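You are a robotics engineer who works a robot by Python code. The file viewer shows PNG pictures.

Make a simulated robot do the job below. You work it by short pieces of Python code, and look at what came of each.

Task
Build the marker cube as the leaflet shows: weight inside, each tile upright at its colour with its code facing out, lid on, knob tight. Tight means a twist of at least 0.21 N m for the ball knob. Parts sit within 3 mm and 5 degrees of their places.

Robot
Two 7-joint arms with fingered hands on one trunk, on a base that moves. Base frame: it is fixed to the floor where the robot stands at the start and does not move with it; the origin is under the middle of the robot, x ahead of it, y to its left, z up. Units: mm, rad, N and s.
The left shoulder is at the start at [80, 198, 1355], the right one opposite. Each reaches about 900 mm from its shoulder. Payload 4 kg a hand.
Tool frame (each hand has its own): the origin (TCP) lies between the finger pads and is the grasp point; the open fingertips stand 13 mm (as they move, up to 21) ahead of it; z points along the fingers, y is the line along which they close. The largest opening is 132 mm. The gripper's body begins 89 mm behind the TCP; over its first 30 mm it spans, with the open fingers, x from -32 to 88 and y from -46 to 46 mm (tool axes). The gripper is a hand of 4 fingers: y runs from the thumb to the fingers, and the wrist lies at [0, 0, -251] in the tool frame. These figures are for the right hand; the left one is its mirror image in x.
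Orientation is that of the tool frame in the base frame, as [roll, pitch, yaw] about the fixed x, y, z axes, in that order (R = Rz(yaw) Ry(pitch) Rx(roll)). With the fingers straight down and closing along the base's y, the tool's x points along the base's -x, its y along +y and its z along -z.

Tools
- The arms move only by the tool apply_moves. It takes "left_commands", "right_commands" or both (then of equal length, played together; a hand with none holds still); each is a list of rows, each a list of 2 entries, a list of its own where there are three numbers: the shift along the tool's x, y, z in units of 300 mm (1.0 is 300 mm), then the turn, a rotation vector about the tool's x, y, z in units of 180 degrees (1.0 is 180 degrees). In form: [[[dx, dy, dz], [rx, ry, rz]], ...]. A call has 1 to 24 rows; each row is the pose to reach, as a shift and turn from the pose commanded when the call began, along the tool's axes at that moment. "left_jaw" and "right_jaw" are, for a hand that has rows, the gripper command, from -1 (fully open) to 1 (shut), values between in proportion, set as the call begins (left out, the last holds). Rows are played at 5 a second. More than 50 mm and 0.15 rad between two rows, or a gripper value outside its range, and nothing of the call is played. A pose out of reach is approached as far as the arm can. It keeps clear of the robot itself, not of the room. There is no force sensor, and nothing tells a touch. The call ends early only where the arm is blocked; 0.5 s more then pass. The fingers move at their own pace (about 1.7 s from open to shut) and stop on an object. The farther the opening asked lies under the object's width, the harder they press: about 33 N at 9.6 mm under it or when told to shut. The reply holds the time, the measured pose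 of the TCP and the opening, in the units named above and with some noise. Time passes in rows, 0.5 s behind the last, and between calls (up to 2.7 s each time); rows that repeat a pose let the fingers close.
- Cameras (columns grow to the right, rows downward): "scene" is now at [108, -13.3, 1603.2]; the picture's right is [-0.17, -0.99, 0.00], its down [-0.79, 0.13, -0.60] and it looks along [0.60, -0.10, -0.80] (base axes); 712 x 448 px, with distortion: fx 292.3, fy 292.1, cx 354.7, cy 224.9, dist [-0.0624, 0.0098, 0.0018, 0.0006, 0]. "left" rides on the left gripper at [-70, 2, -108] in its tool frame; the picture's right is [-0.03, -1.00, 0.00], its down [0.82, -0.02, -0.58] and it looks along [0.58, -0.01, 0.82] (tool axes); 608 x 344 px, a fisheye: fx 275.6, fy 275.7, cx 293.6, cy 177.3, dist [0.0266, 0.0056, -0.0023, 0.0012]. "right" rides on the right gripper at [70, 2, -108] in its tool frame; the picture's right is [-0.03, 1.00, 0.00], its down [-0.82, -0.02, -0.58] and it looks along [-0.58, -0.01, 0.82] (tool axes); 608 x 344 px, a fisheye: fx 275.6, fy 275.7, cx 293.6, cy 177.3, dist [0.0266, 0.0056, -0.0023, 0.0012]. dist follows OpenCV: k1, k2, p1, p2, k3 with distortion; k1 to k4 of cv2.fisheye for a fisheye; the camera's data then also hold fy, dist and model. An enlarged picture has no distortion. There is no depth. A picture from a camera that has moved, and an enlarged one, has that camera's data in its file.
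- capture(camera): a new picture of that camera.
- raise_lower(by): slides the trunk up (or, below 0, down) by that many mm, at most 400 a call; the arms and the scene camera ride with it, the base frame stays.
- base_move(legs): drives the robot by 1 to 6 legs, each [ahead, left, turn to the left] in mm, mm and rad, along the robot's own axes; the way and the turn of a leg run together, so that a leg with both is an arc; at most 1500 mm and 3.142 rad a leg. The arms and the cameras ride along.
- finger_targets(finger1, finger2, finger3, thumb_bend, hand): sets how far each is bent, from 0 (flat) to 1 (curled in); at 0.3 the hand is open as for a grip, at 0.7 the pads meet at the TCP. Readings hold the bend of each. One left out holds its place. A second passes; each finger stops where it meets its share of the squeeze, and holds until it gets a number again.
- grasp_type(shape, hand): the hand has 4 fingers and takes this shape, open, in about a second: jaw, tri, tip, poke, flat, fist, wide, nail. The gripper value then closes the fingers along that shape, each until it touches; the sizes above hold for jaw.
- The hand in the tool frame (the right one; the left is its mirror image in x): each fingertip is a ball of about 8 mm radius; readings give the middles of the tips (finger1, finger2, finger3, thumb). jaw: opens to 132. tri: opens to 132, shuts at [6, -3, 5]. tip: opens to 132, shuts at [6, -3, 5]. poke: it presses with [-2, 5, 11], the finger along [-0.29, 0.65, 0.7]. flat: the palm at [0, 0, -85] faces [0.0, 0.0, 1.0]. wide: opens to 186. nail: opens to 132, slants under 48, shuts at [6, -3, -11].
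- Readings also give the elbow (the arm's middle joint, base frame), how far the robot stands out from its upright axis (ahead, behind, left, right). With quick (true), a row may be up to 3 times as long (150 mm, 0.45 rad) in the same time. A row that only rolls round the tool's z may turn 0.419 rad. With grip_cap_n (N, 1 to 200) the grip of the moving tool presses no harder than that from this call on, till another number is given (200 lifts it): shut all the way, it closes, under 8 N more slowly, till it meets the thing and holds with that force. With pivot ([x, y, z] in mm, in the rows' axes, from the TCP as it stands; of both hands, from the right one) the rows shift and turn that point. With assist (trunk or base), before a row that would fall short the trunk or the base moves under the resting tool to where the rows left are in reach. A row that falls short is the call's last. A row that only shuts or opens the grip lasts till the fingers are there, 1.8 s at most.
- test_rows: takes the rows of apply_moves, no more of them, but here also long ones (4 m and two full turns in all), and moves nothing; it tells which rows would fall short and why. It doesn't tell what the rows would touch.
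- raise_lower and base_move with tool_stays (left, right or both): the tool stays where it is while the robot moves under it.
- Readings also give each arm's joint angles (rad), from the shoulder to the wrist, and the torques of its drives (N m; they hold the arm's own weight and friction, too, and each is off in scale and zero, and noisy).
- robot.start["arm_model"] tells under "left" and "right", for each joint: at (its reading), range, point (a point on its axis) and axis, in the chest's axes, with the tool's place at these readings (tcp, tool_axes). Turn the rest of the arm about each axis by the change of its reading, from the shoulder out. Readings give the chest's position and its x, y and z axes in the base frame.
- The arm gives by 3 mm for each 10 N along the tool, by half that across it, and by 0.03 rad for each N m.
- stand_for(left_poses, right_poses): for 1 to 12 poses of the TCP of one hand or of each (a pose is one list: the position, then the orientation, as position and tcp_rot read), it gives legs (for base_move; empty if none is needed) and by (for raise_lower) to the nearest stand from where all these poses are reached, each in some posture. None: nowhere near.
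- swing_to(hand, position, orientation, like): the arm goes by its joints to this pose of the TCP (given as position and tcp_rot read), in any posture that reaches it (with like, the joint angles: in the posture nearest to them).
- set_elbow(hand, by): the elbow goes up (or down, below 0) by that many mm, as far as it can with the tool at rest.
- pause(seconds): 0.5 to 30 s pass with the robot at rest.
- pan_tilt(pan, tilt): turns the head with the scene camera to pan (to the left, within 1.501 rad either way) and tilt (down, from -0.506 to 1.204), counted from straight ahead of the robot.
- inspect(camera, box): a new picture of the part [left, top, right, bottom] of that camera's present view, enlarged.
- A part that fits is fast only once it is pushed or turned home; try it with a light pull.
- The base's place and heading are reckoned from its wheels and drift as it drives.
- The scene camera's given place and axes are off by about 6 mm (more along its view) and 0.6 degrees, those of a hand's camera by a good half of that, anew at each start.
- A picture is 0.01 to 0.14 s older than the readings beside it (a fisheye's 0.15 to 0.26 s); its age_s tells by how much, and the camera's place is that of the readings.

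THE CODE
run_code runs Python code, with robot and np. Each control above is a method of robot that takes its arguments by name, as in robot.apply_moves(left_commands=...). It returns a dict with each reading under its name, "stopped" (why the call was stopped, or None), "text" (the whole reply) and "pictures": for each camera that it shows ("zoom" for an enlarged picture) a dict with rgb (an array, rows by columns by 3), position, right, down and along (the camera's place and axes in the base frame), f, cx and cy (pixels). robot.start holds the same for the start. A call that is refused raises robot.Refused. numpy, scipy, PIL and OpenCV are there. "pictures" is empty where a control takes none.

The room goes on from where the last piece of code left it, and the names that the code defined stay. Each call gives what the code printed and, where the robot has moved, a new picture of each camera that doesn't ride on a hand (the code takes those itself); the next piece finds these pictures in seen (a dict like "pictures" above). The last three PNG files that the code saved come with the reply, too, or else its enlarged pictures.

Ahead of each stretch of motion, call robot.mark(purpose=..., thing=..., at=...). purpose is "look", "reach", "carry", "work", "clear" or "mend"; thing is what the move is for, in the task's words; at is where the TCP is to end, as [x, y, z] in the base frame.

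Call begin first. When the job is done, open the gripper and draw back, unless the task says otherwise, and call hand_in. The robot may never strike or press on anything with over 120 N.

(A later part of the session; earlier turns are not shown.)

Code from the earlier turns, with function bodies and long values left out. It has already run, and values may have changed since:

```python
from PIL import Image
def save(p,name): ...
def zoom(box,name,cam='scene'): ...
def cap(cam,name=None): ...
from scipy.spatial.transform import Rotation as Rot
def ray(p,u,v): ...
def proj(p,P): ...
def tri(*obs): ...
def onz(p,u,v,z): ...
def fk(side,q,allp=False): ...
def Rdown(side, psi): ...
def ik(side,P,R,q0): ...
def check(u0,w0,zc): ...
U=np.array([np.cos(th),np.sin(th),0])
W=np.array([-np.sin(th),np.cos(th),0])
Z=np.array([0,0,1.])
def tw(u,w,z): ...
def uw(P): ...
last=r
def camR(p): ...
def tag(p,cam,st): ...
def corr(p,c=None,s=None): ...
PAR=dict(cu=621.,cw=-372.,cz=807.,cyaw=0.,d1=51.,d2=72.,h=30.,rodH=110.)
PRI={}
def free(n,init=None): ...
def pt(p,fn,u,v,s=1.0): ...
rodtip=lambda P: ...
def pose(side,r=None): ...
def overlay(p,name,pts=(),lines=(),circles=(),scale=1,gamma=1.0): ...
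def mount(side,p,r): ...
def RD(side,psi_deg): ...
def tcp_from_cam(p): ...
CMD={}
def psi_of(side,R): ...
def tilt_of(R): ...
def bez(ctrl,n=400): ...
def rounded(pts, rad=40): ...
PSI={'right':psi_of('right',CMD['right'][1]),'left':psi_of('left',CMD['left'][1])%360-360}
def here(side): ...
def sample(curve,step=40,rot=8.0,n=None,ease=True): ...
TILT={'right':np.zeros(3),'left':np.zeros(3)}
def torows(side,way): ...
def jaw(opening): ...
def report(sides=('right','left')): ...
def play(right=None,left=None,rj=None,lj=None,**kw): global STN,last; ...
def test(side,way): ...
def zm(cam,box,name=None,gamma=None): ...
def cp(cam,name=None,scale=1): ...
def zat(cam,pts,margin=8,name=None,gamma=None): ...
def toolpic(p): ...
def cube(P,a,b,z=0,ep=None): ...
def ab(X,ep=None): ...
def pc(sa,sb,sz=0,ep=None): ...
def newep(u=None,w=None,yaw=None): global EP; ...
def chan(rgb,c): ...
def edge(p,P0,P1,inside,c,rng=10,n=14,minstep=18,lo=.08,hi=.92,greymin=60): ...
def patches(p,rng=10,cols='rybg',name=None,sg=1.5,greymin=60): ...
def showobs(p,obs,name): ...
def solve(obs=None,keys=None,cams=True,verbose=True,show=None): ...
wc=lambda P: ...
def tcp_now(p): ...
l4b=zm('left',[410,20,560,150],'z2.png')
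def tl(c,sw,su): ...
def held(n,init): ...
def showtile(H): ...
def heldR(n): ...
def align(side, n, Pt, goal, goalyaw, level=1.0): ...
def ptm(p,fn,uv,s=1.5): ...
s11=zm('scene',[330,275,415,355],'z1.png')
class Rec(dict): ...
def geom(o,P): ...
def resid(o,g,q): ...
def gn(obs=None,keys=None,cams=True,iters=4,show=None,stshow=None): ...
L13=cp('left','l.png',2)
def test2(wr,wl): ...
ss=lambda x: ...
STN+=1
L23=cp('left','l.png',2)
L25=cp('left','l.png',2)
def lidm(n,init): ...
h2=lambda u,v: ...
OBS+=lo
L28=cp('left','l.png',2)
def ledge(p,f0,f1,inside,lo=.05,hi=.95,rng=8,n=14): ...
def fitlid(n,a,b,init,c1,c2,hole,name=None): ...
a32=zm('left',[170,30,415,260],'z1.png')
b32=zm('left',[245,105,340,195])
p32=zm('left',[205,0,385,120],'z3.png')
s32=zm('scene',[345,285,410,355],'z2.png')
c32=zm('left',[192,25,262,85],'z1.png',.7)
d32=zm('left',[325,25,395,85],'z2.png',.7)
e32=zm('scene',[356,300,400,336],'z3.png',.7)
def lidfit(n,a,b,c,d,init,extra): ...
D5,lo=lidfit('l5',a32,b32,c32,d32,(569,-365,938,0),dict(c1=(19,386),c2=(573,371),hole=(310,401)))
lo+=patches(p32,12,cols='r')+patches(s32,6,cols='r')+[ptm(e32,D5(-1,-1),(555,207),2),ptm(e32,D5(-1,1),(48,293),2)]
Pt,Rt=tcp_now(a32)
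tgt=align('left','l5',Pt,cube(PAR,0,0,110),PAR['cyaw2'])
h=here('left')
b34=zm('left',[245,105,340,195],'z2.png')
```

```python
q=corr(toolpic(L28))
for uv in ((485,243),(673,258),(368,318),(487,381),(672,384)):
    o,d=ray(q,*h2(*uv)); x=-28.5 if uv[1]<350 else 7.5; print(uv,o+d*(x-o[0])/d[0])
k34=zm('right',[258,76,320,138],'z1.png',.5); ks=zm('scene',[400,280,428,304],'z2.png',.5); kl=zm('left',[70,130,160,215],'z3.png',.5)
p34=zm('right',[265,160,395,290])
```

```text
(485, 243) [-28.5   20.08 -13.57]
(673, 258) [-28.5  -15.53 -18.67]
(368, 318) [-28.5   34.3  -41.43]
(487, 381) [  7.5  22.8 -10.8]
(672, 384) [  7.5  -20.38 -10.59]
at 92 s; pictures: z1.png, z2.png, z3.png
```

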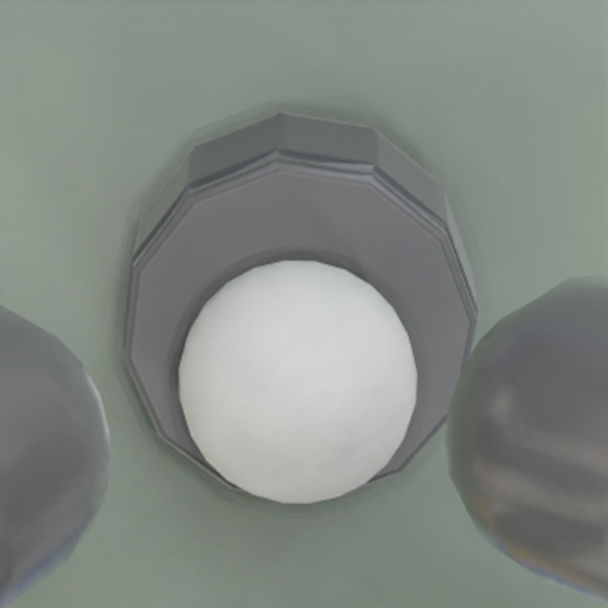

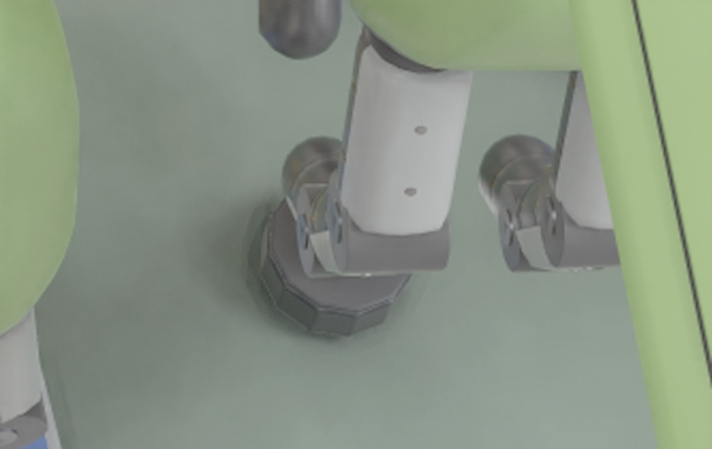

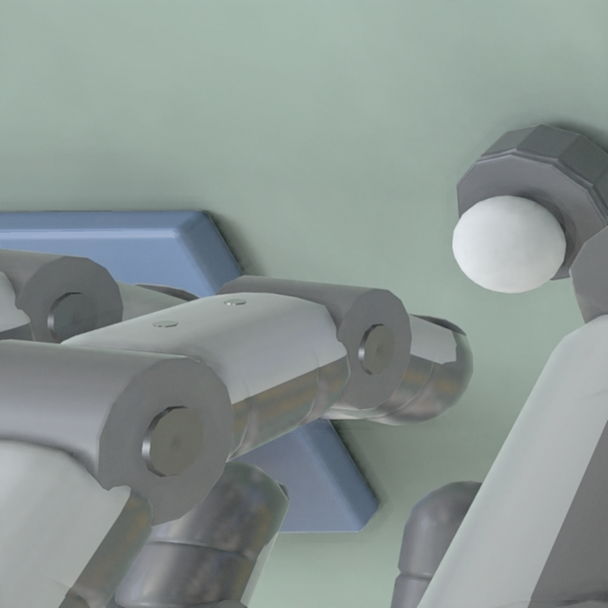

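```python
PAR.update(k_u=617.,k_w=-505.,k_z=800.5,kR=15.5,kH=13.,kB=25.6)
kc=lambda dz:(lambda P:tw(P['k_u'],P['k_w'],P['k_z']+(P[dz] if dz else 0)))
lo=[ptm(k34,kc('kB'),(298,382),2),ptm(kl,kc('kB'),(509,244),2),ptm(s11,kc('kB'),(586,88),1),ptm(l4b,kc('kB'),(511,274),1.5),ptm(L13,kc('kB'),h2(404,248),.7),ptm(L23,kc('kB'),h2(270,249),.7),ptm(L25,kc('kB'),h2(196,339),.7),
 ('circ',k34,lambda P:(kc('kH')(P),P['kR']),np.array([(278,152),(375,164),(445,220),(477,312),(188,187),(133,262),(123,352),(157,437.)]),3),
 ('circ',k34,lambda P:(kc(0)(P),P['kR']),np.array([(281,112),(373,126),(441,183),(192,147.)]),3),
 ('circ',kl,lambda P:(kc(0)(P),P['kR']),np.array([(545,124),(506,133),(582,134.)]),3),('circ',kl,lambda P:(kc('kH')(P),P['kR']),np.array([(457,187),(478,161),(516,152),(558,160),(592,184.)]),3)]
p34l=zm('left',[195,0,395,110]); lo+=patches(p34,12,cols='yb',name='z1.png')+patches(p34l,12,cols='r')
gn(OBS+lo,stshow=[STN],show=['cz','cu2','cw2','cyaw2','k_u','k_w','k_z','kR','kH','kB'])
Pt,Rt=tcp_now(k34); print(uw(Pt),psi_of('right',Rt),tilt_of(Rt),here('right'))
print('ball r',120/k34['f']*np.linalg.norm(kc('kB')(PAR)-k34['position']))
Pl,Rl=tcp_now(p34l); print('left',uw(Pl),here('left'))
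print('boss top',ab(onz(corr(b34),313,402,PAR['cz']+103)),'rod tip',ab(onz(corr(b34),307,461,PAR['cz']+PAR['rodH'])))
```

```text
cz=811.70(0.94), cu2=569.13(0.22), cw2=-365.24(0.20), cyaw2=0.0013(0.0010), k_u=617.22(0.33), k_w=-504.84(0.29), k_z=805.08(1.12), kR=15.00(0.11), kH=11.16(0.55), kB=22.10(0.60)
left [ 0.84 -0.23 -3.37 -2.81 -0.18  1.8 ] +- [0.23 0.56 0.78 0.67 0.82 0.93]
right [2.94 1.51 1.45 0.93 0.83 4.02] +- [0.29 0.56 0.78 0.67 0.8  0.93]
scene [-3.89  4.42  1.15 -8.36 -5.79  1.74] +- [1.19 1.23 0.97 1.35 1.44 1.15]
('left', 40) rms 0.29 max 1.22 [-0.23  0.62 -0.12  0.27  0.04 -0.72]
('right', 40) rms 0.35 max 1.66 [-0.11 -0.48 -0.42 -0.32 -0.01  0.74]
[ 616.75 -506.68  890.46] 82.09397414721748 [-0.25 -0.15] [ 617.12 -505.12  890.     82.  ]
ball r 9.843901673733015
left [ 568.98 -365.66  915.5 ] [ 570.01 -366.52  913.34   -1.67]
boss top [ -0.33   0.59 103.  ] rod tip [ -0.12   0.09 110.6 ]
at 92 s; pictures: z1.png
```

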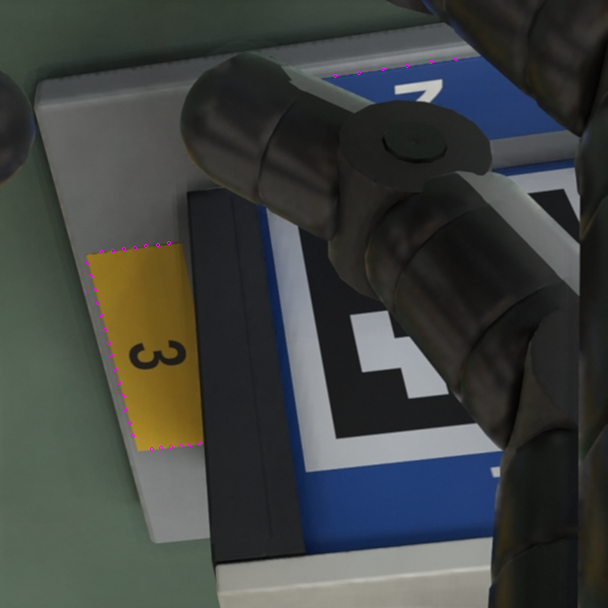

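```python
OBS+=lo
def torows(side,way):
    P0,R0_=CMD[side]; rows=[]
    for w_ in way:
        t=TILT[side] if len(w_)<5 else np.array([np.radians(w_[4]),0,0])
        P=tw(*w_[:3]); R=RD(side,w_[3])@Rot.from_rotvec(t).as_matrix()
        rows.append([list(map(float,R0_.T@(P-P0)/300)),list(map(float,Rot.from_matrix(R0_.T@R).as_rotvec()/np.pi))])
    return rows,(P,R)
h=here('left'); cu,cw=PAR['cu2'],PAR['cw2']
c=rounded([h+[0,0,1.5,0],(h[0],h[1],952,-1),(cu,cw+100,950,0),(cu+.5,cw+92,866,0)],[22,40]); wl=sample(c,step=26)
tl5=-36*ss((np.arange(len(wl))-0.5)/(len(wl)-1.5)); wl=np.vstack([np.r_[h,0.4],np.r_[h+[0,0,1.5,0],0.3],np.c_[wl,tl5]])
hr=here('right'); kt=np.array([617.6,-503.5,816.2,92.])
n=len(wl); wr=[hr]*(n-6)+list(sample(rounded([hr,np.r_[kt[:2],865,92],kt],[10]),step=20,n=6))
print(wl); print(np.array(wr)); test2(wr,wl)
PRESS=np.array([cu+.5,cw+68.5,823.5,0,-36])
print(robot.test_rows(left_commands=torows('left',[wl[5],wl[-1],PRESS]*1+[PRESS]*5)[0],right_commands=torows('right',[hr,kt,(617,-505,960,100),(569,-365,945,180),(569,-365,930,185),(569,-365,925,60),(569,-365,925,-20),(569,-365,922,-110)])[0])['text'])
```

```text
[[ 570.01 -366.52  913.34   -1.67    0.4 ]
 [ 570.01 -366.52  914.84   -1.67    0.3 ]
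 [ 570.01 -366.52  928.98   -1.41   -0.  ]
 [ 569.91 -355.18  950.03   -0.92   -0.46]
 [ 569.69 -329.65  951.27   -0.64   -3.74]
 [ 569.47 -303.94  950.75   -0.38   -9.33]
 [ 569.29 -279.7   943.51   -0.14  -16.2 ]
 [ 569.31 -268.87  921.06   -0.01  -23.33]
 [ 569.45 -270.44  895.43    0.    -29.69]
 [ 569.57 -272.39  874.96    0.    -34.25]
 [ 569.63 -273.24  866.      0.    -36.  ]]
[[ 617.12 -505.12  890.     82.  ]
 [ 617.12 -505.12  890.     82.  ]
 [ 617.12 -505.12  890.     82.  ]
 [ 617.12 -505.12  890.     82.  ]
 [ 617.12 -505.12  890.     82.  ]
 [ 617.29 -504.56  881.38   85.45]
 [ 617.55 -503.68  865.69   90.86]
 [ 617.6  -503.5   849.98   92.  ]
 [ 617.6  -503.5   834.27   92.  ]
 [ 617.6  -503.5   821.7    92.  ]
 [ 617.6  -503.5   816.2    92.  ]]
left hand would fall short: row 10, 11 (row 10: joint 5 at its end (1 is at the shoulder); short by 17.0 mm and 0.07 rad; another posture of the arm reaches the last pose; with assist the robot looks for a place from which the rows are in reach)
left fingertips at the last pose, as now bent (base frame): [[608.0, -104.0, 866.0], [642.0, -91.0, 865.0], [641.0, -86.0, 861.0], [605.0, -100.0, 863.0]]
right fingertips at the last pose, as now bent (base frame): [[727.0, -322.0, 812.0], [717.0, -287.0, 812.0], [748.0, -277.0, 812.0], [760.0, -312.0, 812.0]]
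left hand would fall short: row 2, 3, 4, 5, 6, 7, 8 (row 2: joint 5 at its end (1 is at the shoulder); short by 21.0 mm and 0.105 rad; another posture of the arm reaches the last pose; with assist the robot looks for a place from which the rows are in reach)
right hand would fall short: row 8 (row 8: joint 3, 7 at its end (1 is at the shoulder); short by 2.0 mm and 0.157 rad; no clear posture reaches the last pose from here; it does with the base 71.0 mm ahead and 71.0 to the left; it does with the tool turned by [0.384, 0.349, 0.0] rad about the base axes; with assist the robot looks for a place from which the rows are in reach)
left fingertips at the last pose, as now bent (base frame): [[615.0, -126.0, 824.0], [649.0, -113.0, 823.0], [648.0, -109.0, 819.0], [612.0, -122.0, 820.0]]
right fingertips at the last pose, as now bent (base frame): [[668.0, -164.0, 918.0], [665.0, -200.0, 918.0], [632.0, -198.0, 918.0], [634.0, -161.0, 918.0]]
at 92 s; pictures: scene
```

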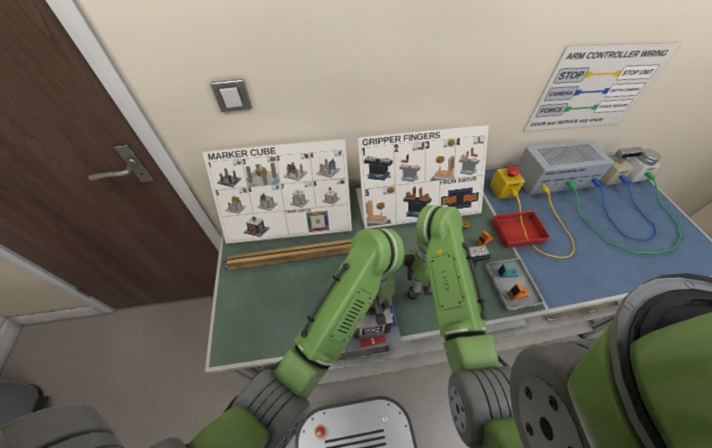

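```python
CH=np.array(last['chest position']); CR=np.array(last['chest axes']).T
def ikw(side,P,R,q0): return ik(side,CR.T@(P-CH),CR.T@R,np.array(q0))
def Rlean(lu,lw):
    # wrist leans toward +u by lu, toward +w by lw (degrees)
    z=-(np.tan(np.radians(lu))*U+np.tan(np.radians(lw))*W+Z); z/=np.linalg.norm(z)
    x=U-z*(U@z); x/=np.linalg.norm(x); return np.array([x,np.cross(z,x),z]).T
ql=last['left_joint angles']
for lw in (25,30,33,36):
    for lu in (-15,0,10,20):
        q,e=ikw('left',tw(cu,cw+68.5,823.5),Rlean(lu,lw),ql); print(lw,lu,q,round(e,1))
for ps in (200,185,90,0,-90,-100):
    q,e=ikw('right',tw(cu,cw,925),RD('right',ps),list(last['right_joint angles'][:6])+[0.9-np.radians(ps)]); print(ps,q,round(e,1))
```

```text
25 -15 [-0.5  -0.13 -0.21  2.13  2.86  1.66  1.62] 14.3
25 0 [-0.37  0.02 -0.21  1.99  2.86  2.02  1.32] 6.7
25 10 [-0.32 -0.14  0.31  1.57  2.86  2.15  1.18] 0.0
25 20 [-0.3  -0.09  0.44  1.3   2.81  2.31  1.04] 0.0
30 -15 [-0.5  -0.13 -0.21  2.15  2.86  1.69  1.63] 37.9
30 0 [-0.34  0.03 -0.21  2.01  2.86  2.08  1.27] 29.3
30 10 [-0.28  0.12 -0.21  1.87  2.86  2.24  1.11] 15.8
30 20 [-0.26  0.16 -0.12  1.65  2.86  2.34  0.99] 0.1
33 -15 [-0.5  -0.12 -0.21  2.16  2.86  1.71  1.64] 52.0
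33 0 [-0.32  0.04 -0.21  2.01  2.86  2.12  1.23] 42.6
33 10 [-0.26  0.12 -0.21  1.88  2.86  2.28  1.06] 28.2
33 20 [-0.23  0.2  -0.21  1.71  2.86  2.38  0.94] 11.3
36 -15 [-0.49 -0.12 -0.21  2.17  2.86  1.74  1.63] 66.2
36 0 [-0.29  0.05 -0.21  2.02  2.86  2.18  1.18] 55.6
36 10 [-0.23  0.12 -0.21  1.88  2.86  2.32  1.01] 40.2
36 20 [-0.2   0.2  -0.21  1.72  2.86  2.42  0.89] 22.5
200 [-0.37 -0.84  1.49  1.17  2.31  2.29 -2.38] 0.0
185 [-0.37 -0.84  1.49  1.17  2.31  2.29 -2.12] 0.0
90 [-0.37 -0.84  1.49  1.17  2.31  2.29 -0.46] 0.0
0 [-0.37 -0.84  1.49  1.17  2.31  2.29  1.11] 0.0
-90 [-0.37 -0.84  1.49  1.17  2.31  2.29  2.68] 0.0
-100 [-0.37 -0.84  1.49  1.17  2.31  2.29  2.86] 0.0
at 92 s; pictures: none, as the robot has not moved
```

```python
def leanR(lu,lw):
    z=-(np.tan(np.radians(lu))*U+np.tan(np.radians(lw))*W+Z); z/=np.linalg.norm(z)
    ax=np.cross(-Z,z); s=np.linalg.norm(ax)
    return np.eye(3) if s<1e-9 else Rot.from_rotvec(ax/s*np.arcsin(s)).as_matrix()
def wayR(side,w_):
    return RD(side,w_[3])@Rot.from_rotvec(TILT[side]).as_matrix() if len(w_)<5 else leanR(w_[4],w_[5])@RD(side,w_[3])
def torows(side,way):
    P0,R0_=CMD[side]; rows=[]
    for w_ in way:
        P=tw(*w_[:3]); R=wayR(side,w_)
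        rows.append([list(map(float,R0_.T@(P-P0)/300)),list(map(float,Rot.from_matrix(R0_.T@R).as_rotvec()/np.pi))])
    return rows,(P,R)
Rp=wayR('left',[0,0,0,-90,22,10]); tipin=Rp@np.array([18,0,5.]); tipout=Rp@np.array([-18,0,5.])
Pp=cube(PAR,56,64,10)-tipin; print('tcp at touch',uw(Pp),'outer tip',ab(Pp+tipout))
for nm,t in (('distal knuckle in',(29,21,-13)),('mid knuckle',(30,35,-41)),('body',(35,46,-89)),('wrist',(0,0,-251))): print(nm,ab(Pp+Rp@np.array(t,float)))
q,e=ikw('left',Pp,Rp,list(ql[:6])+[-0.5]); print(q,e)
PRESS=np.r_[uw(Pp),-90,22,10]
h=here('left'); ab_=PRESS[:4]+[4,3,22,0]
c=rounded([h+[0,0,1.5,0],(h[0],h[1],950,-3),(ab_[0]+12,ab_[1]+14,950,-62),ab_],[22,40]); wl=sample(c,step=26,rot=7.3)
f=ss((np.arange(len(wl))-0.5)/(len(wl)-1.5)); wl=np.vstack([np.r_[h,-.3,-.4],np.r_[h+[0,0,1.5,0],-.2,-.3],np.c_[wl,22*f,10*f]])
n=len(wl); wr=[hr]*(n-6)+list(sample(rounded([hr,np.r_[kt[:2],865,92],kt],[10]),step=20,n=6))
print(wl); test2(wr,wl)
print(robot.test_rows(left_commands=torows('left',[wl[5],wl[-1]]+[PRESS]*7)[0],right_commands=torows('right',[hr,kt,(617,-505,960,100),(569,-365,945,180),(569,-365,930,200),(569,-365,925,120),(569,-365,925,40),(569,-365,925,-30),(569,-365,922,-90)])[0])['text'])
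```

```text
tcp at touch [ 626.33 -282.61  823.37] outer tip [54.92 99.51  4.19]
distal knuckle in [43.49 56.72 36.01]
mid knuckle [40.87 60.69 66.97]
body [ 48.56  63.84 115.76]
wrist [150.16 122.94 241.34]
[-0.35  0.23  0.37  1.01  2.5   2.45 -0.54] 0.0018654679925243806
[[ 570.01 -366.52  913.34   -1.67   -0.3    -0.4 ]
 [ 570.01 -366.52  914.84   -1.67   -0.2    -0.3 ]
 [ 570.01 -366.52  928.37   -2.18    0.      0.  ]
 [ 575.34 -359.08  947.23   -7.24    0.09    0.04]
 [ 583.68 -347.45  950.    -14.15    0.75    0.34]
 [ 592.15 -335.63  950.    -21.06    1.98    0.9 ]
 [ 600.61 -323.82  950.    -27.96    3.67    1.67]
 [ 609.08 -312.01  950.    -34.87    5.7     2.59]
 [ 617.55 -300.19  950.    -41.78    7.98    3.63]
 [ 625.59 -288.94  949.05  -48.69   10.39    4.72]
 [ 632.21 -279.59  944.88  -55.59   12.83    5.83]
 [ 636.85 -272.89  936.24  -62.5    15.18    6.9 ]
 [ 638.54 -270.14  920.92  -69.41   17.35    7.89]
 [ 636.31 -272.64  897.46  -76.06   19.22    8.74]
 [ 633.53 -275.88  873.23  -82.54   20.69    9.41]
 [ 631.31 -278.47  853.85  -87.73   21.66    9.84]
 [ 630.33 -279.61  845.37  -90.     22.     10.  ]]
every row is in reach
left fingertips at the last pose, as now bent (base frame): [[673.0, -67.0, 841.0], [687.0, -99.0, 847.0], [692.0, -98.0, 844.0], [677.0, -63.0, 839.0]]
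right fingertips at the last pose, as now bent (base frame): [[727.0, -322.0, 812.0], [717.0, -287.0, 812.0], [748.0, -277.0, 812.0], [760.0, -312.0, 812.0]]
every row is in reach
left fingertips at the last pose, as now bent (base frame): [[670.0, -71.0, 819.0], [684.0, -103.0, 825.0], [689.0, -102.0, 822.0], [674.0, -67.0, 817.0]]
right fingertips at the last pose, as now bent (base frame): [[661.0, -159.0, 918.0], [671.0, -194.0, 918.0], [639.0, -203.0, 918.0], [629.0, -168.0, 918.0]]
at 92 s; pictures: scene
```

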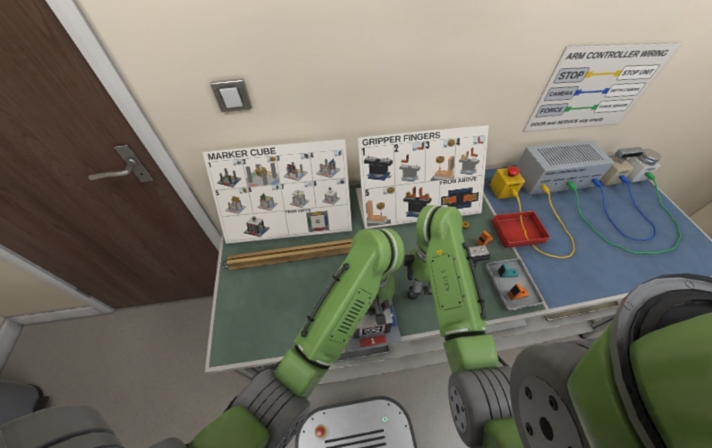

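```python
robot.mark(purpose='reach',thing='ball knob',at=list(tw(*kt[:3])))
play(right=wr,left=wl,rj=jaw(29),lj=jaw(20))
print(last['right_fingertips'])
R35=cp('right','r.png',2); L35=cp('left','l.png',2); s35=zm('scene',[335,270,430,355],'z1.png')
k35=zm('right',[235,95,345,205])
```

```text
t 96.7 rows 17 stopped: None
right at [ 617.96 -502.84  816.9 ] psi 91.9 tilt [-0.21  0.05] cmd [ 617.6 -503.5  816.2   92. ] open 30.5 q [0.08, -0.602, 1.213, 0.962, 2.522, 1.916, -0.728] tq [0.04, 6.04, 10.23, 7.81, -0.1, -0.08, 0.14]
left at [ 629.11 -279.54  843.5 ] psi -88.1 tilt [-20.93  -9.53] cmd [ 630.33 -279.61  845.37  -90.  ] open 20.7 q [-0.346, 0.047, 0.85, 0.661, 2.559, 2.351, -0.496] tq [0.39, 11.53, 11.99, 6.16, 0.23, 0.36, 0.0]
[[18.5, 21.6, 5.1], [-17.7, 21.8, 5.4], [-17.7, -21.0, 4.8], [19.1, -22.5, 4.7]]
at 97 s; pictures: scene, r.png, l.png, z1.png
```

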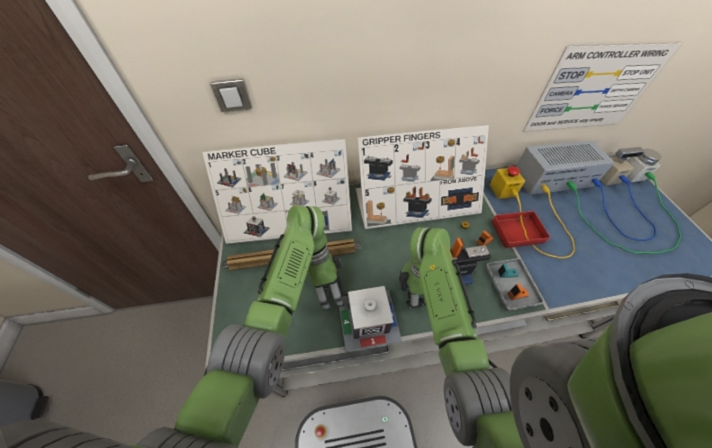

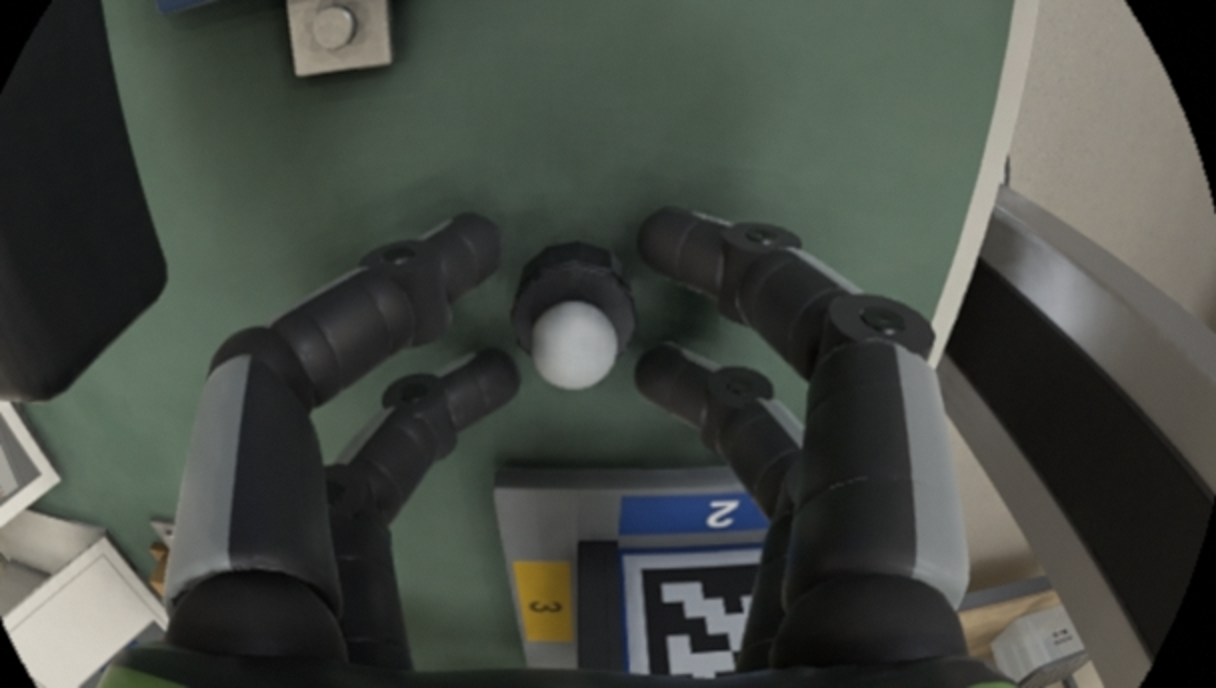

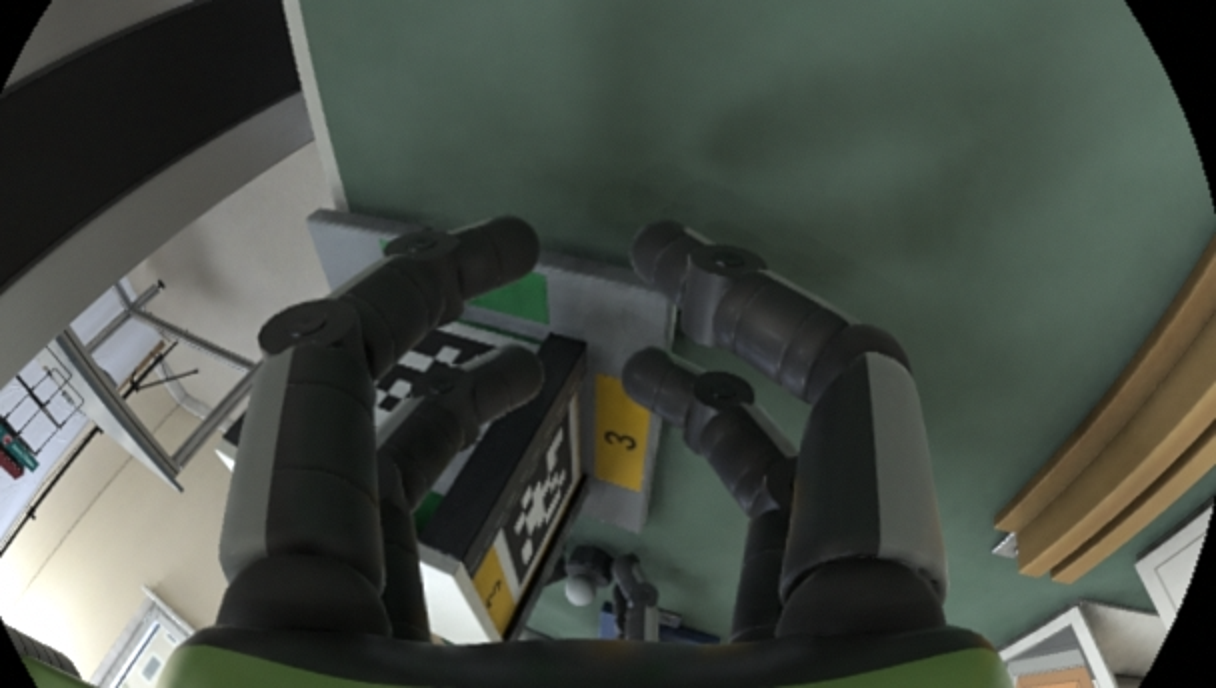

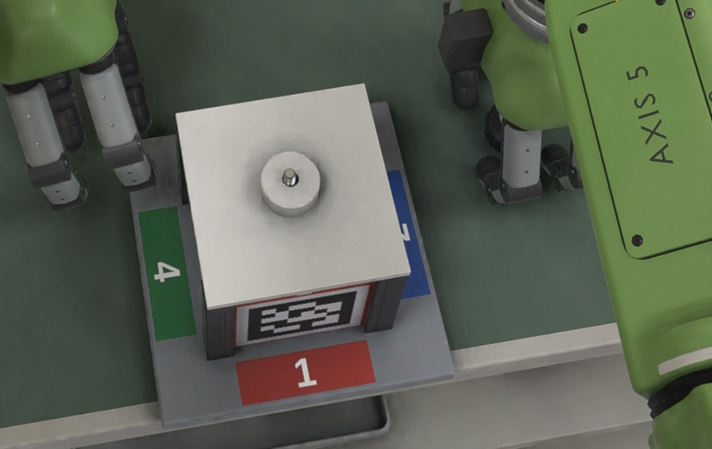

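```python
save(k35,'z1.png')
p35r=zm('right',[245,230,385,335]); p35l=zm('left',[225,120,345,260])
lo=patches(p35r,14,cols='yb',name='z2.png')+patches(p35l,14,cols='yg',name='z3.png')+patches(s35,6,cols='rg')
lo+=[ptm(R35,kc('kB'),h2(574,345),.6)]
gn(OBS+lo,stshow=[STN],show=['cz','cu2','cw2','cyaw2','k_u','k_w','k_z','kR','kH','kB'])
Pt,Rt=tcp_now(k35); print('ball - tcp',uw(kc('kB')(PAR))-uw(Pt),uw(Pt),tilt_of(Rt))
Pl,Rl=tcp_now(p35l); print('left',uw(Pl),here('left'),'inner tip when shut',ab(Pl+Rl@np.array([18,0,5.])))
```

```text
cz=812.08(0.86), cu2=569.11(0.21), cw2=-365.25(0.20), cyaw2=0.0011(0.0010), k_u=617.21(0.31), k_w=-504.89(0.28), k_z=805.35(1.05), kR=15.00(0.11), kH=11.16(0.55), kB=22.03(0.59)
left [ 0.85 -0.15 -3.69 -2.94 -0.26  2.05] +- [0.23 0.52 0.72 0.66 0.8  0.9 ]
right [3.03 1.56 1.18 0.82 0.62 4.14] +- [0.28 0.53 0.72 0.65 0.78 0.9 ]
scene [-3.91  4.31  0.97 -8.3  -5.68  1.93] +- [1.18 1.21 0.92 1.34 1.43 1.13]
('left', 41) rms 0.11 max 0.27 [-0.51  1.16 -0.15  0.2  -0.05 -0.14]
('right', 41) rms 0.15 max 0.57 [-0.13 -1.26 -0.56 -0.13 -0.52 -0.06]
('scene', 41) rms 0.07 max 0.17 [-0.07 -0.01 -0.   -0.04  0.13  0.01]
ball - tcp [-0.16 -1.6  10.26] [ 617.37 -503.3   817.12] [-0.21 -0.03]
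left [ 629.55 -279.8   845.68] [ 630.33 -279.61  845.37  -90.  ] inner tip when shut [59.22 66.82 31.99]
at 97 s; pictures: z1.png, z2.png, z3.png
```

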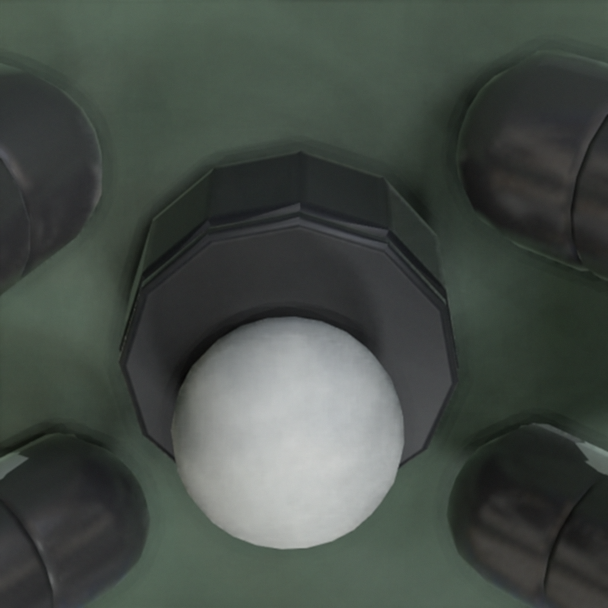

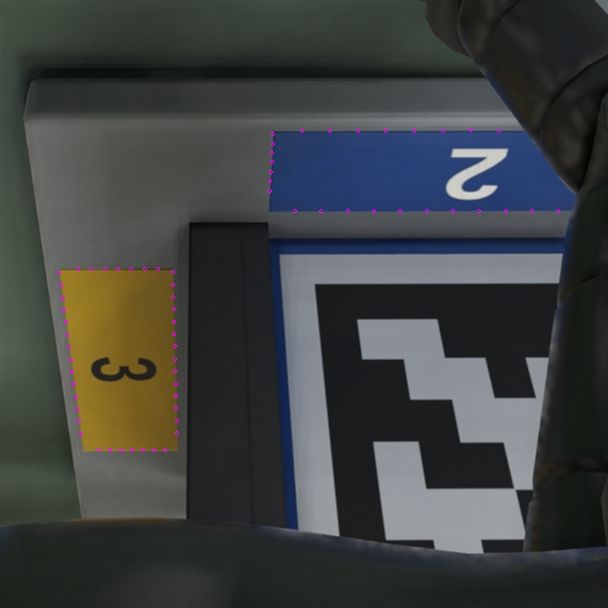

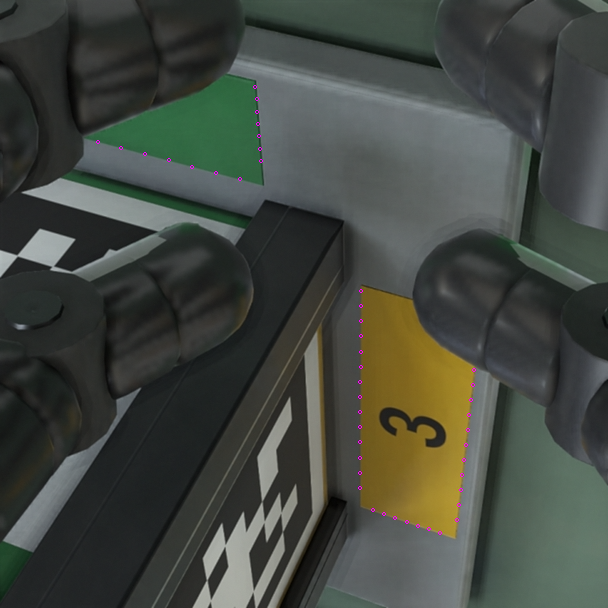

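```python
OBS+=lo
hr=here('right')+[-0.15,-1.4,-1.3,0]
hl=np.r_[here('left'),22,10]; pr=PRESS+[0.6,0.2,-3.4,0,0,0]
wl=[hl+(pr-hl)*f for f in (.2,.5,.75,.9,1,1)]
robot.mark(purpose='reach',thing='ball knob',at=list(tw(*hr[:3])))
play(right=[hr]*6,left=wl,rj=1.0,lj=1.0)
print(last['right_fingertips'],last['left_fingertips'])
k36=zm('right',[235,95,345,205],'z1.png',.6); L36=cp('left','l.png',2)
```

```text
t 98.4 rows 6 stopped: None
right at [ 616.76 -504.03  816.3 ] psi 91.9 tilt [-0.21  0.05] cmd [ 617.45 -504.9   814.9    92.  ] open 4.0 q [0.084, -0.604, 1.211, 0.963, 2.524, 1.913, -0.728] tq [0.2, 5.18, 10.38, 8.14, -0.13, -0.04, 0.14]
left at [ 625.81 -280.41  820.9 ] psi -88.1 tilt [-21.04  -9.52] cmd [ 626.93 -282.41  819.97  -90.  ] open 0.0 q [-0.351, 0.08, 0.761, 0.663, 2.616, 2.262, -0.445] tq [0.02, 10.87, 11.41, 5.82, 0.12, 0.37, -0.02]
[[17.7, 8.4, 4.2], [-18.3, 5.0, 3.3], [-17.9, -5.5, 4.2], [19.0, -4.8, 3.4]] [[-18.0, 4.6, 3.3], [17.3, 6.3, 5.0], [18.1, -3.1, 3.1], [-18.5, -3.6, 4.2]]
at 98 s; pictures: scene, z1.png, l.png
```

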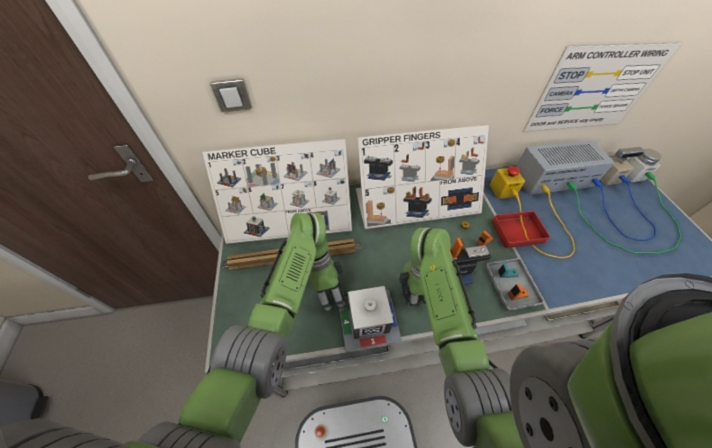

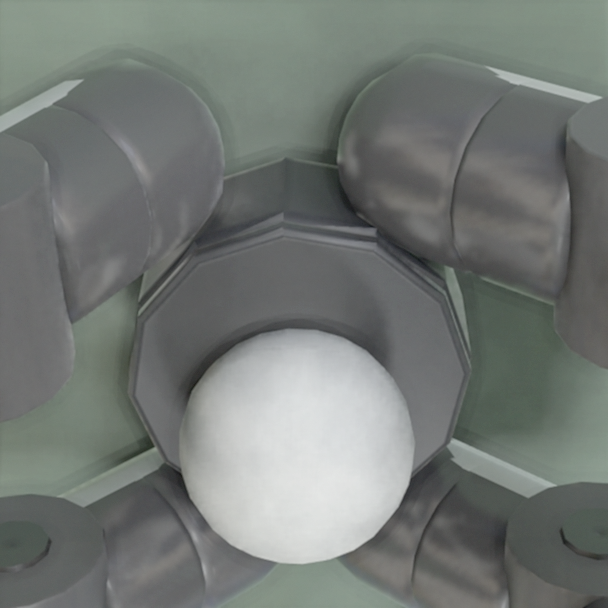

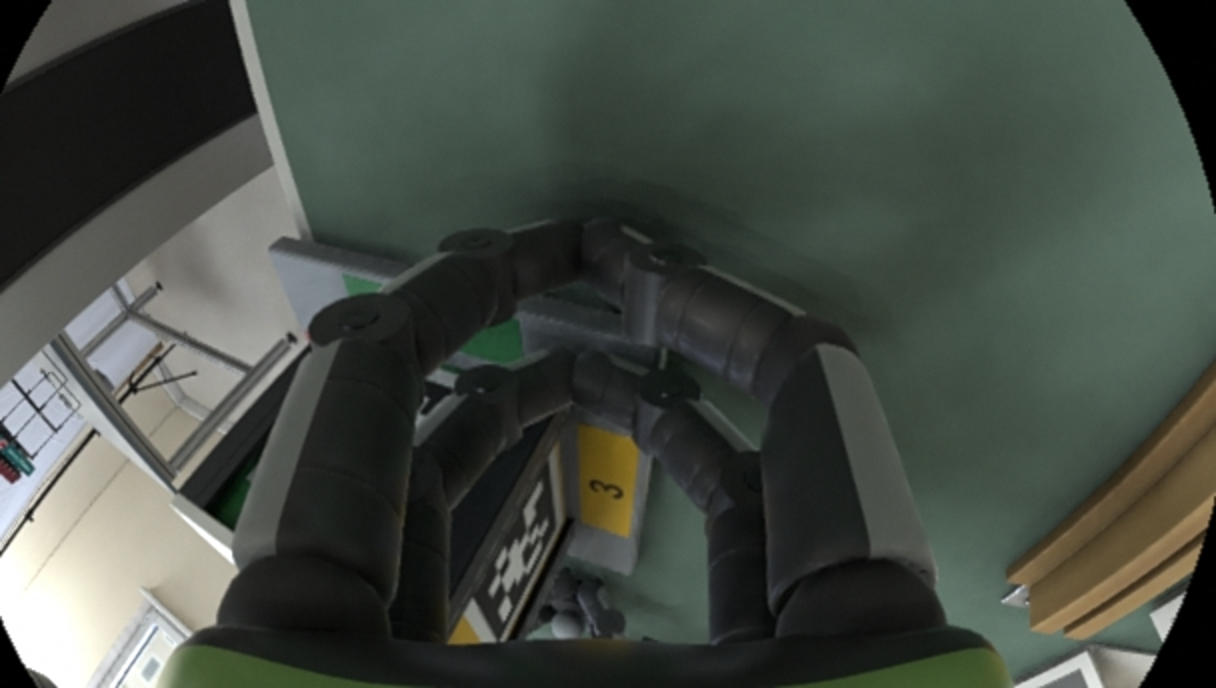

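```python
def play(right=None,left=None,rj=None,lj=None,quiet=False,**kw):
    global last,STN
    args={};new={}; ways={'right':right,'left':left}
    n=max(len(w_) for w_ in ways.values() if w_ is not None)
    for s,j in (('right',rj),('left',lj)):
        w_=ways[s]
        if w_ is None: continue
        w_=list(w_)+[w_[-1]]*(n-len(w_))
        args[s+'_commands'],c=torows(s,w_); new[s]=(c,w_[-1][3])
        if j is not None: args[s+'_jaw']=j
    r=robot.apply_moves(**args,**kw); last=r; STN+=1
    for s,(c,ps) in new.items(): CMD[s]=c; PSI[s]=ps
    if r['stopped']: print(r['text'])
    if not quiet: print('t',r['t'],'rows',n,'stopped:',r['stopped']); report(new)
    return r
h=here('right')
robot.mark(purpose='carry',thing='ball knob',at=list(cube(PAR,0,0,122)))
play(right=[h,h+[0,0,2,0],h+[0,0,6,0],h+[0,0,11,0]])
print(last['right_fingertips'])
k37=zm('right',[235,95,345,205],'z1.png',.6)
h=here('right'); tgt=np.array([PAR['cu2']+.6,PAR['cw2']-.6,941.,196])
way=sample(rounded([h,(h[0],h[1],865,93),(h[0]-6,h[1]+8,958,125),(tgt[0],tgt[1],955,192),tgt],[8,45,12]),step=28,rot=8.2); way=np.vstack([way[:-1],tgt+[0,0,1.2,0],tgt]); print(way); test('right',way)
```

```text
t 99.7 rows 4 stopped: None
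right at [ 616.05 -504.65  828.3 ] psi 91.9 tilt [-0.21  0.05] cmd [ 617.45 -504.9   825.9    92.  ] open 0.1 q [0.084, -0.621, 1.241, 0.976, 2.506, 1.948, -0.747] tq [0.06, 6.2, 10.65, 7.92, -0.22, 0.06, 0.06]
[[17.7, 4.2, 3.2], [-17.7, 2.2, 3.0], [-17.1, -4.6, 5.7], [20.5, -1.5, 3.2]]
[[ 617.45 -504.9   840.48   92.37]
 [ 617.25 -504.63  866.98   94.04]
 [ 615.82 -502.73  890.24  101.68]
 [ 614.37 -500.79  912.8   109.45]
 [ 612.38 -496.78  931.78  117.21]
 [ 609.48 -489.15  944.52  124.98]
 [ 605.85 -478.71  952.38  132.74]
 [ 601.64 -465.99  956.29  140.5 ]
 [ 596.96 -451.39  956.96  148.27]
 [ 592.12 -436.2   956.61  156.03]
 [ 587.28 -421.02  956.26  163.8 ]
 [ 582.45 -405.83  955.92  171.56]
 [ 577.61 -390.64  955.57  179.32]
 [ 572.79 -375.5   955.14  187.09]
 [ 570.   -366.76  948.84  193.3 ]
 [ 569.71 -365.85  942.2   196.  ]
 [ 569.71 -365.85  941.    196.  ]]
every row is in reach
right fingertips at the last pose, as now bent (base frame): [[669.0, -175.0, 938.0], [637.0, -193.0, 939.0], [634.0, -188.0, 937.0], [668.0, -169.0, 939.0]]
at 100 s; pictures: scene, z1.png
```

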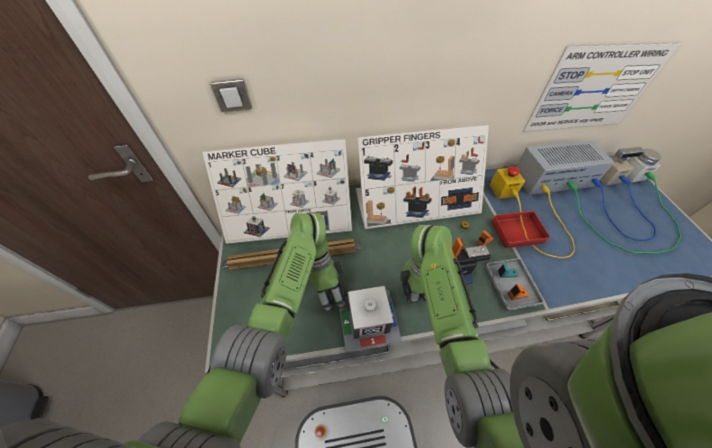

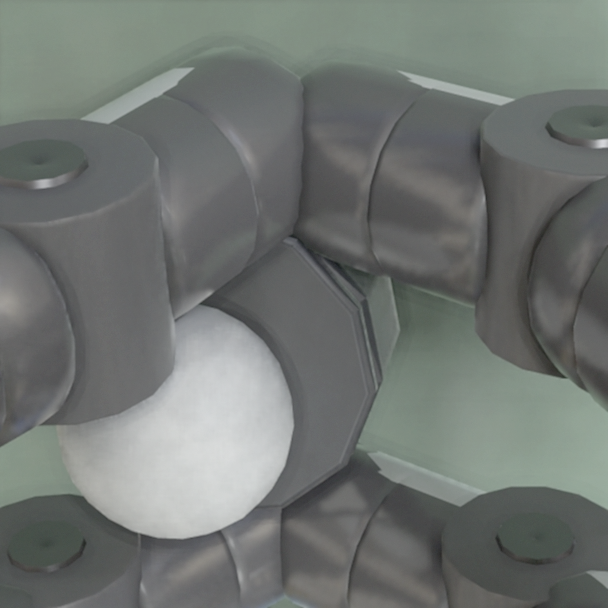

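```python
h=here('right')
robot.mark(purpose='mend',thing='ball knob',at=list(tw(h[0],h[1],817)))
play(right=[h+[0,0,-d,0] for d in (3,6,8)])
h=here('right')
play(right=[h,h,h+[1.5,0,-1,0],h+[3,0,-2,0]],rj=jaw(30))
print(last['right_fingertips'])
k38=zm('right',[235,95,345,205],'z1.png',.6)
```

```text
t 100.7 rows 3 stopped: None
right at [ 617.82 -503.63  817.5 ] psi 91.9 tilt [-0.21  0.05] cmd [ 617.45 -504.9   817.9    92.  ] open 0.1 q [0.086, -0.604, 1.213, 0.967, 2.52, 1.92, -0.735] tq [0.66, 6.18, 10.4, 7.76, -0.11, -0.12, 0.07]
t 102.6 rows 4 stopped: None
right at [ 619.09 -504.96  817.  ] psi 91.9 tilt [-0.21  0.05] cmd [ 620.45 -504.9   815.9    92.  ] open 20.9 q [0.084, -0.59, 1.206, 0.956, 2.522, 1.918, -0.731] tq [0.4, 5.43, 10.28, 7.95, -0.14, -0.12, 0.06]
[[18.4, 10.6, 2.2], [-18.1, 11.3, 1.5], [-18.3, -8.7, 0.7], [18.6, -13.1, 3.0]]
at 103 s; pictures: scene, z1.png
```

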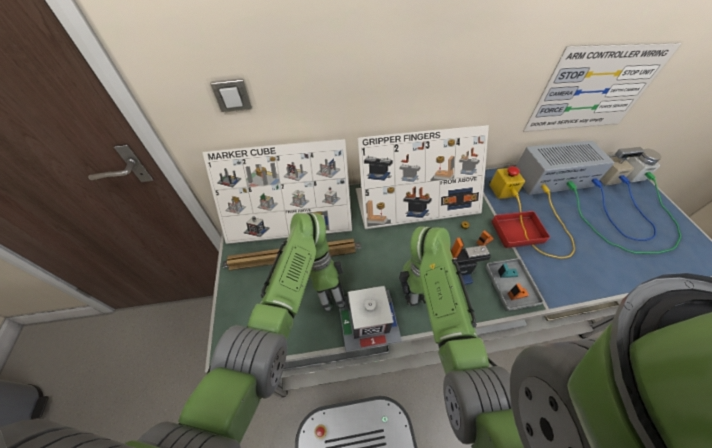

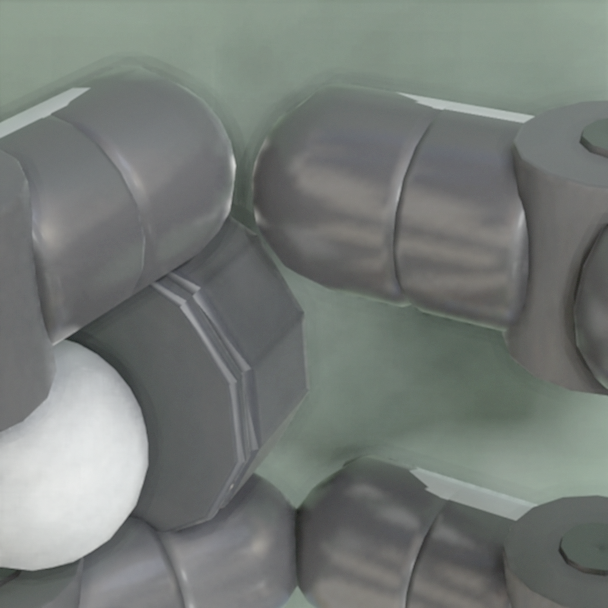

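```python
last=robot.pause(seconds=0.8); STN+=1
print(last['right_fingertips'],last['right_gripper_width']); report(['right'])
R39=cp('right','r.png',2); k39=zm('right',[200,90,340,220],'z1.png',.6); l39=zm('left',[255,260,345,335],'z2.png',.6)
```

```text
[[17.3, 20.8, 4.5], [-17.4, 21.3, 4.8], [-17.5, -16.9, 3.5], [19.5, -19.1, 5.4]] 26.6
right at [ 619.08 -504.64  818.2 ] psi 91.9 tilt [-0.09  0.05] cmd [ 620.45 -504.9   815.9    92.  ] open 26.6 q [0.084, -0.592, 1.208, 0.96, 2.522, 1.918, -0.731] tq [0.17, 5.91, 9.67, 7.53, -0.16, -0.38, 0.14]
at 103 s; pictures: scene, r.png, z1.png, z2.png
```

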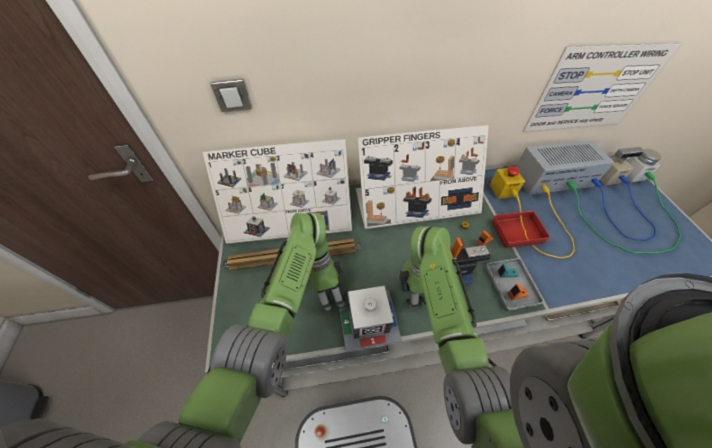

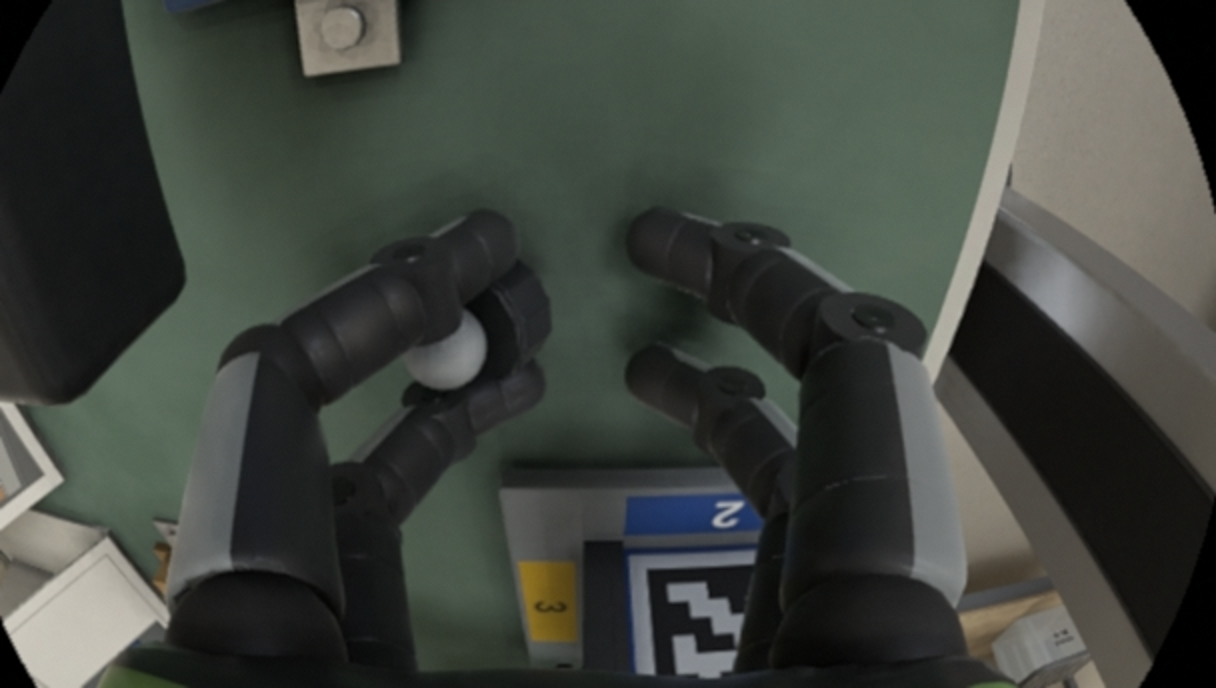

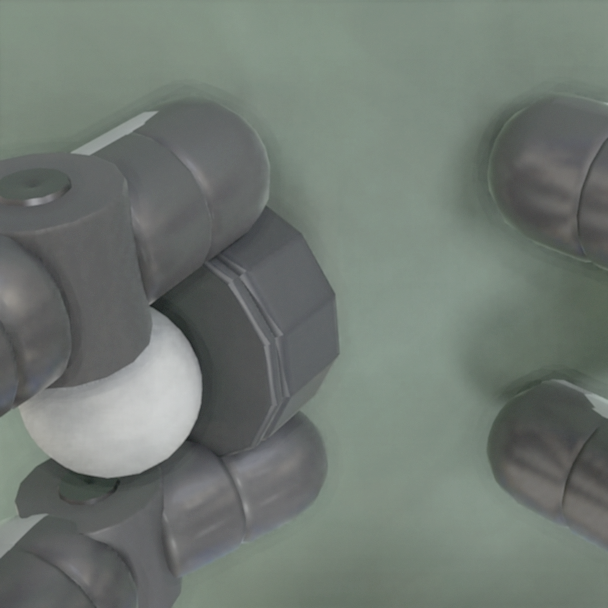

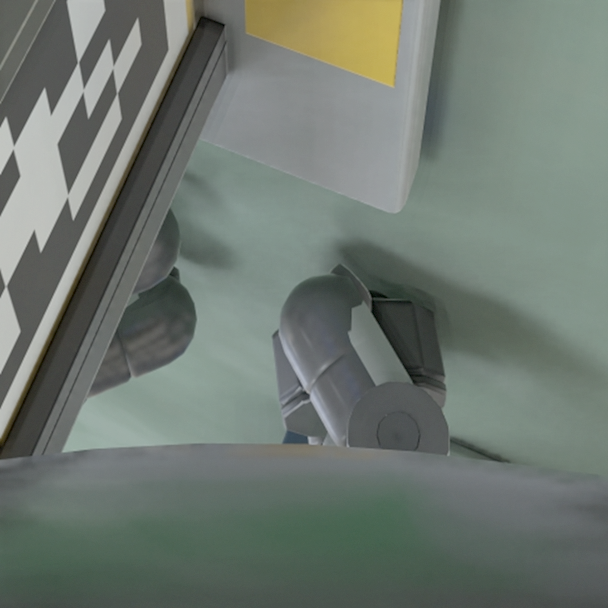

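```python
h=here('right')
robot.mark(purpose='mend',thing='ball knob',at=list(tw(h[0]-8,h[1],h[2]-3)))
play(right=[h+[-8*f,0,-3*f,0] for f in (.2,.45,.7,.9,1)])
print(last['right_fingertips'],last['right_bend'])
k40=zm('right',[200,90,340,220],'z1.png',.6); l40=zm('left',[255,260,345,335],'z2.png',.6)
```

```text
t 104.9 rows 5 stopped: None
right at [ 613.49 -503.45  817.8 ] psi 92.0 tilt [ 0.44 -0.04] cmd [ 612.45 -504.9   812.9    92.  ] open 30.5 q [0.087, -0.623, 1.211, 0.988, 2.529, 1.906, -0.73] tq [0.74, 2.65, 6.83, 5.33, -0.47, 0.22, 0.14]
[[17.3, 20.8, 4.5], [-17.4, 21.3, 4.8], [-17.8, -20.0, 3.7], [19.2, -23.8, 5.2]] [0.62, 0.62, 0.62, 0.6]
at 105 s; pictures: scene, z1.png, z2.png
```

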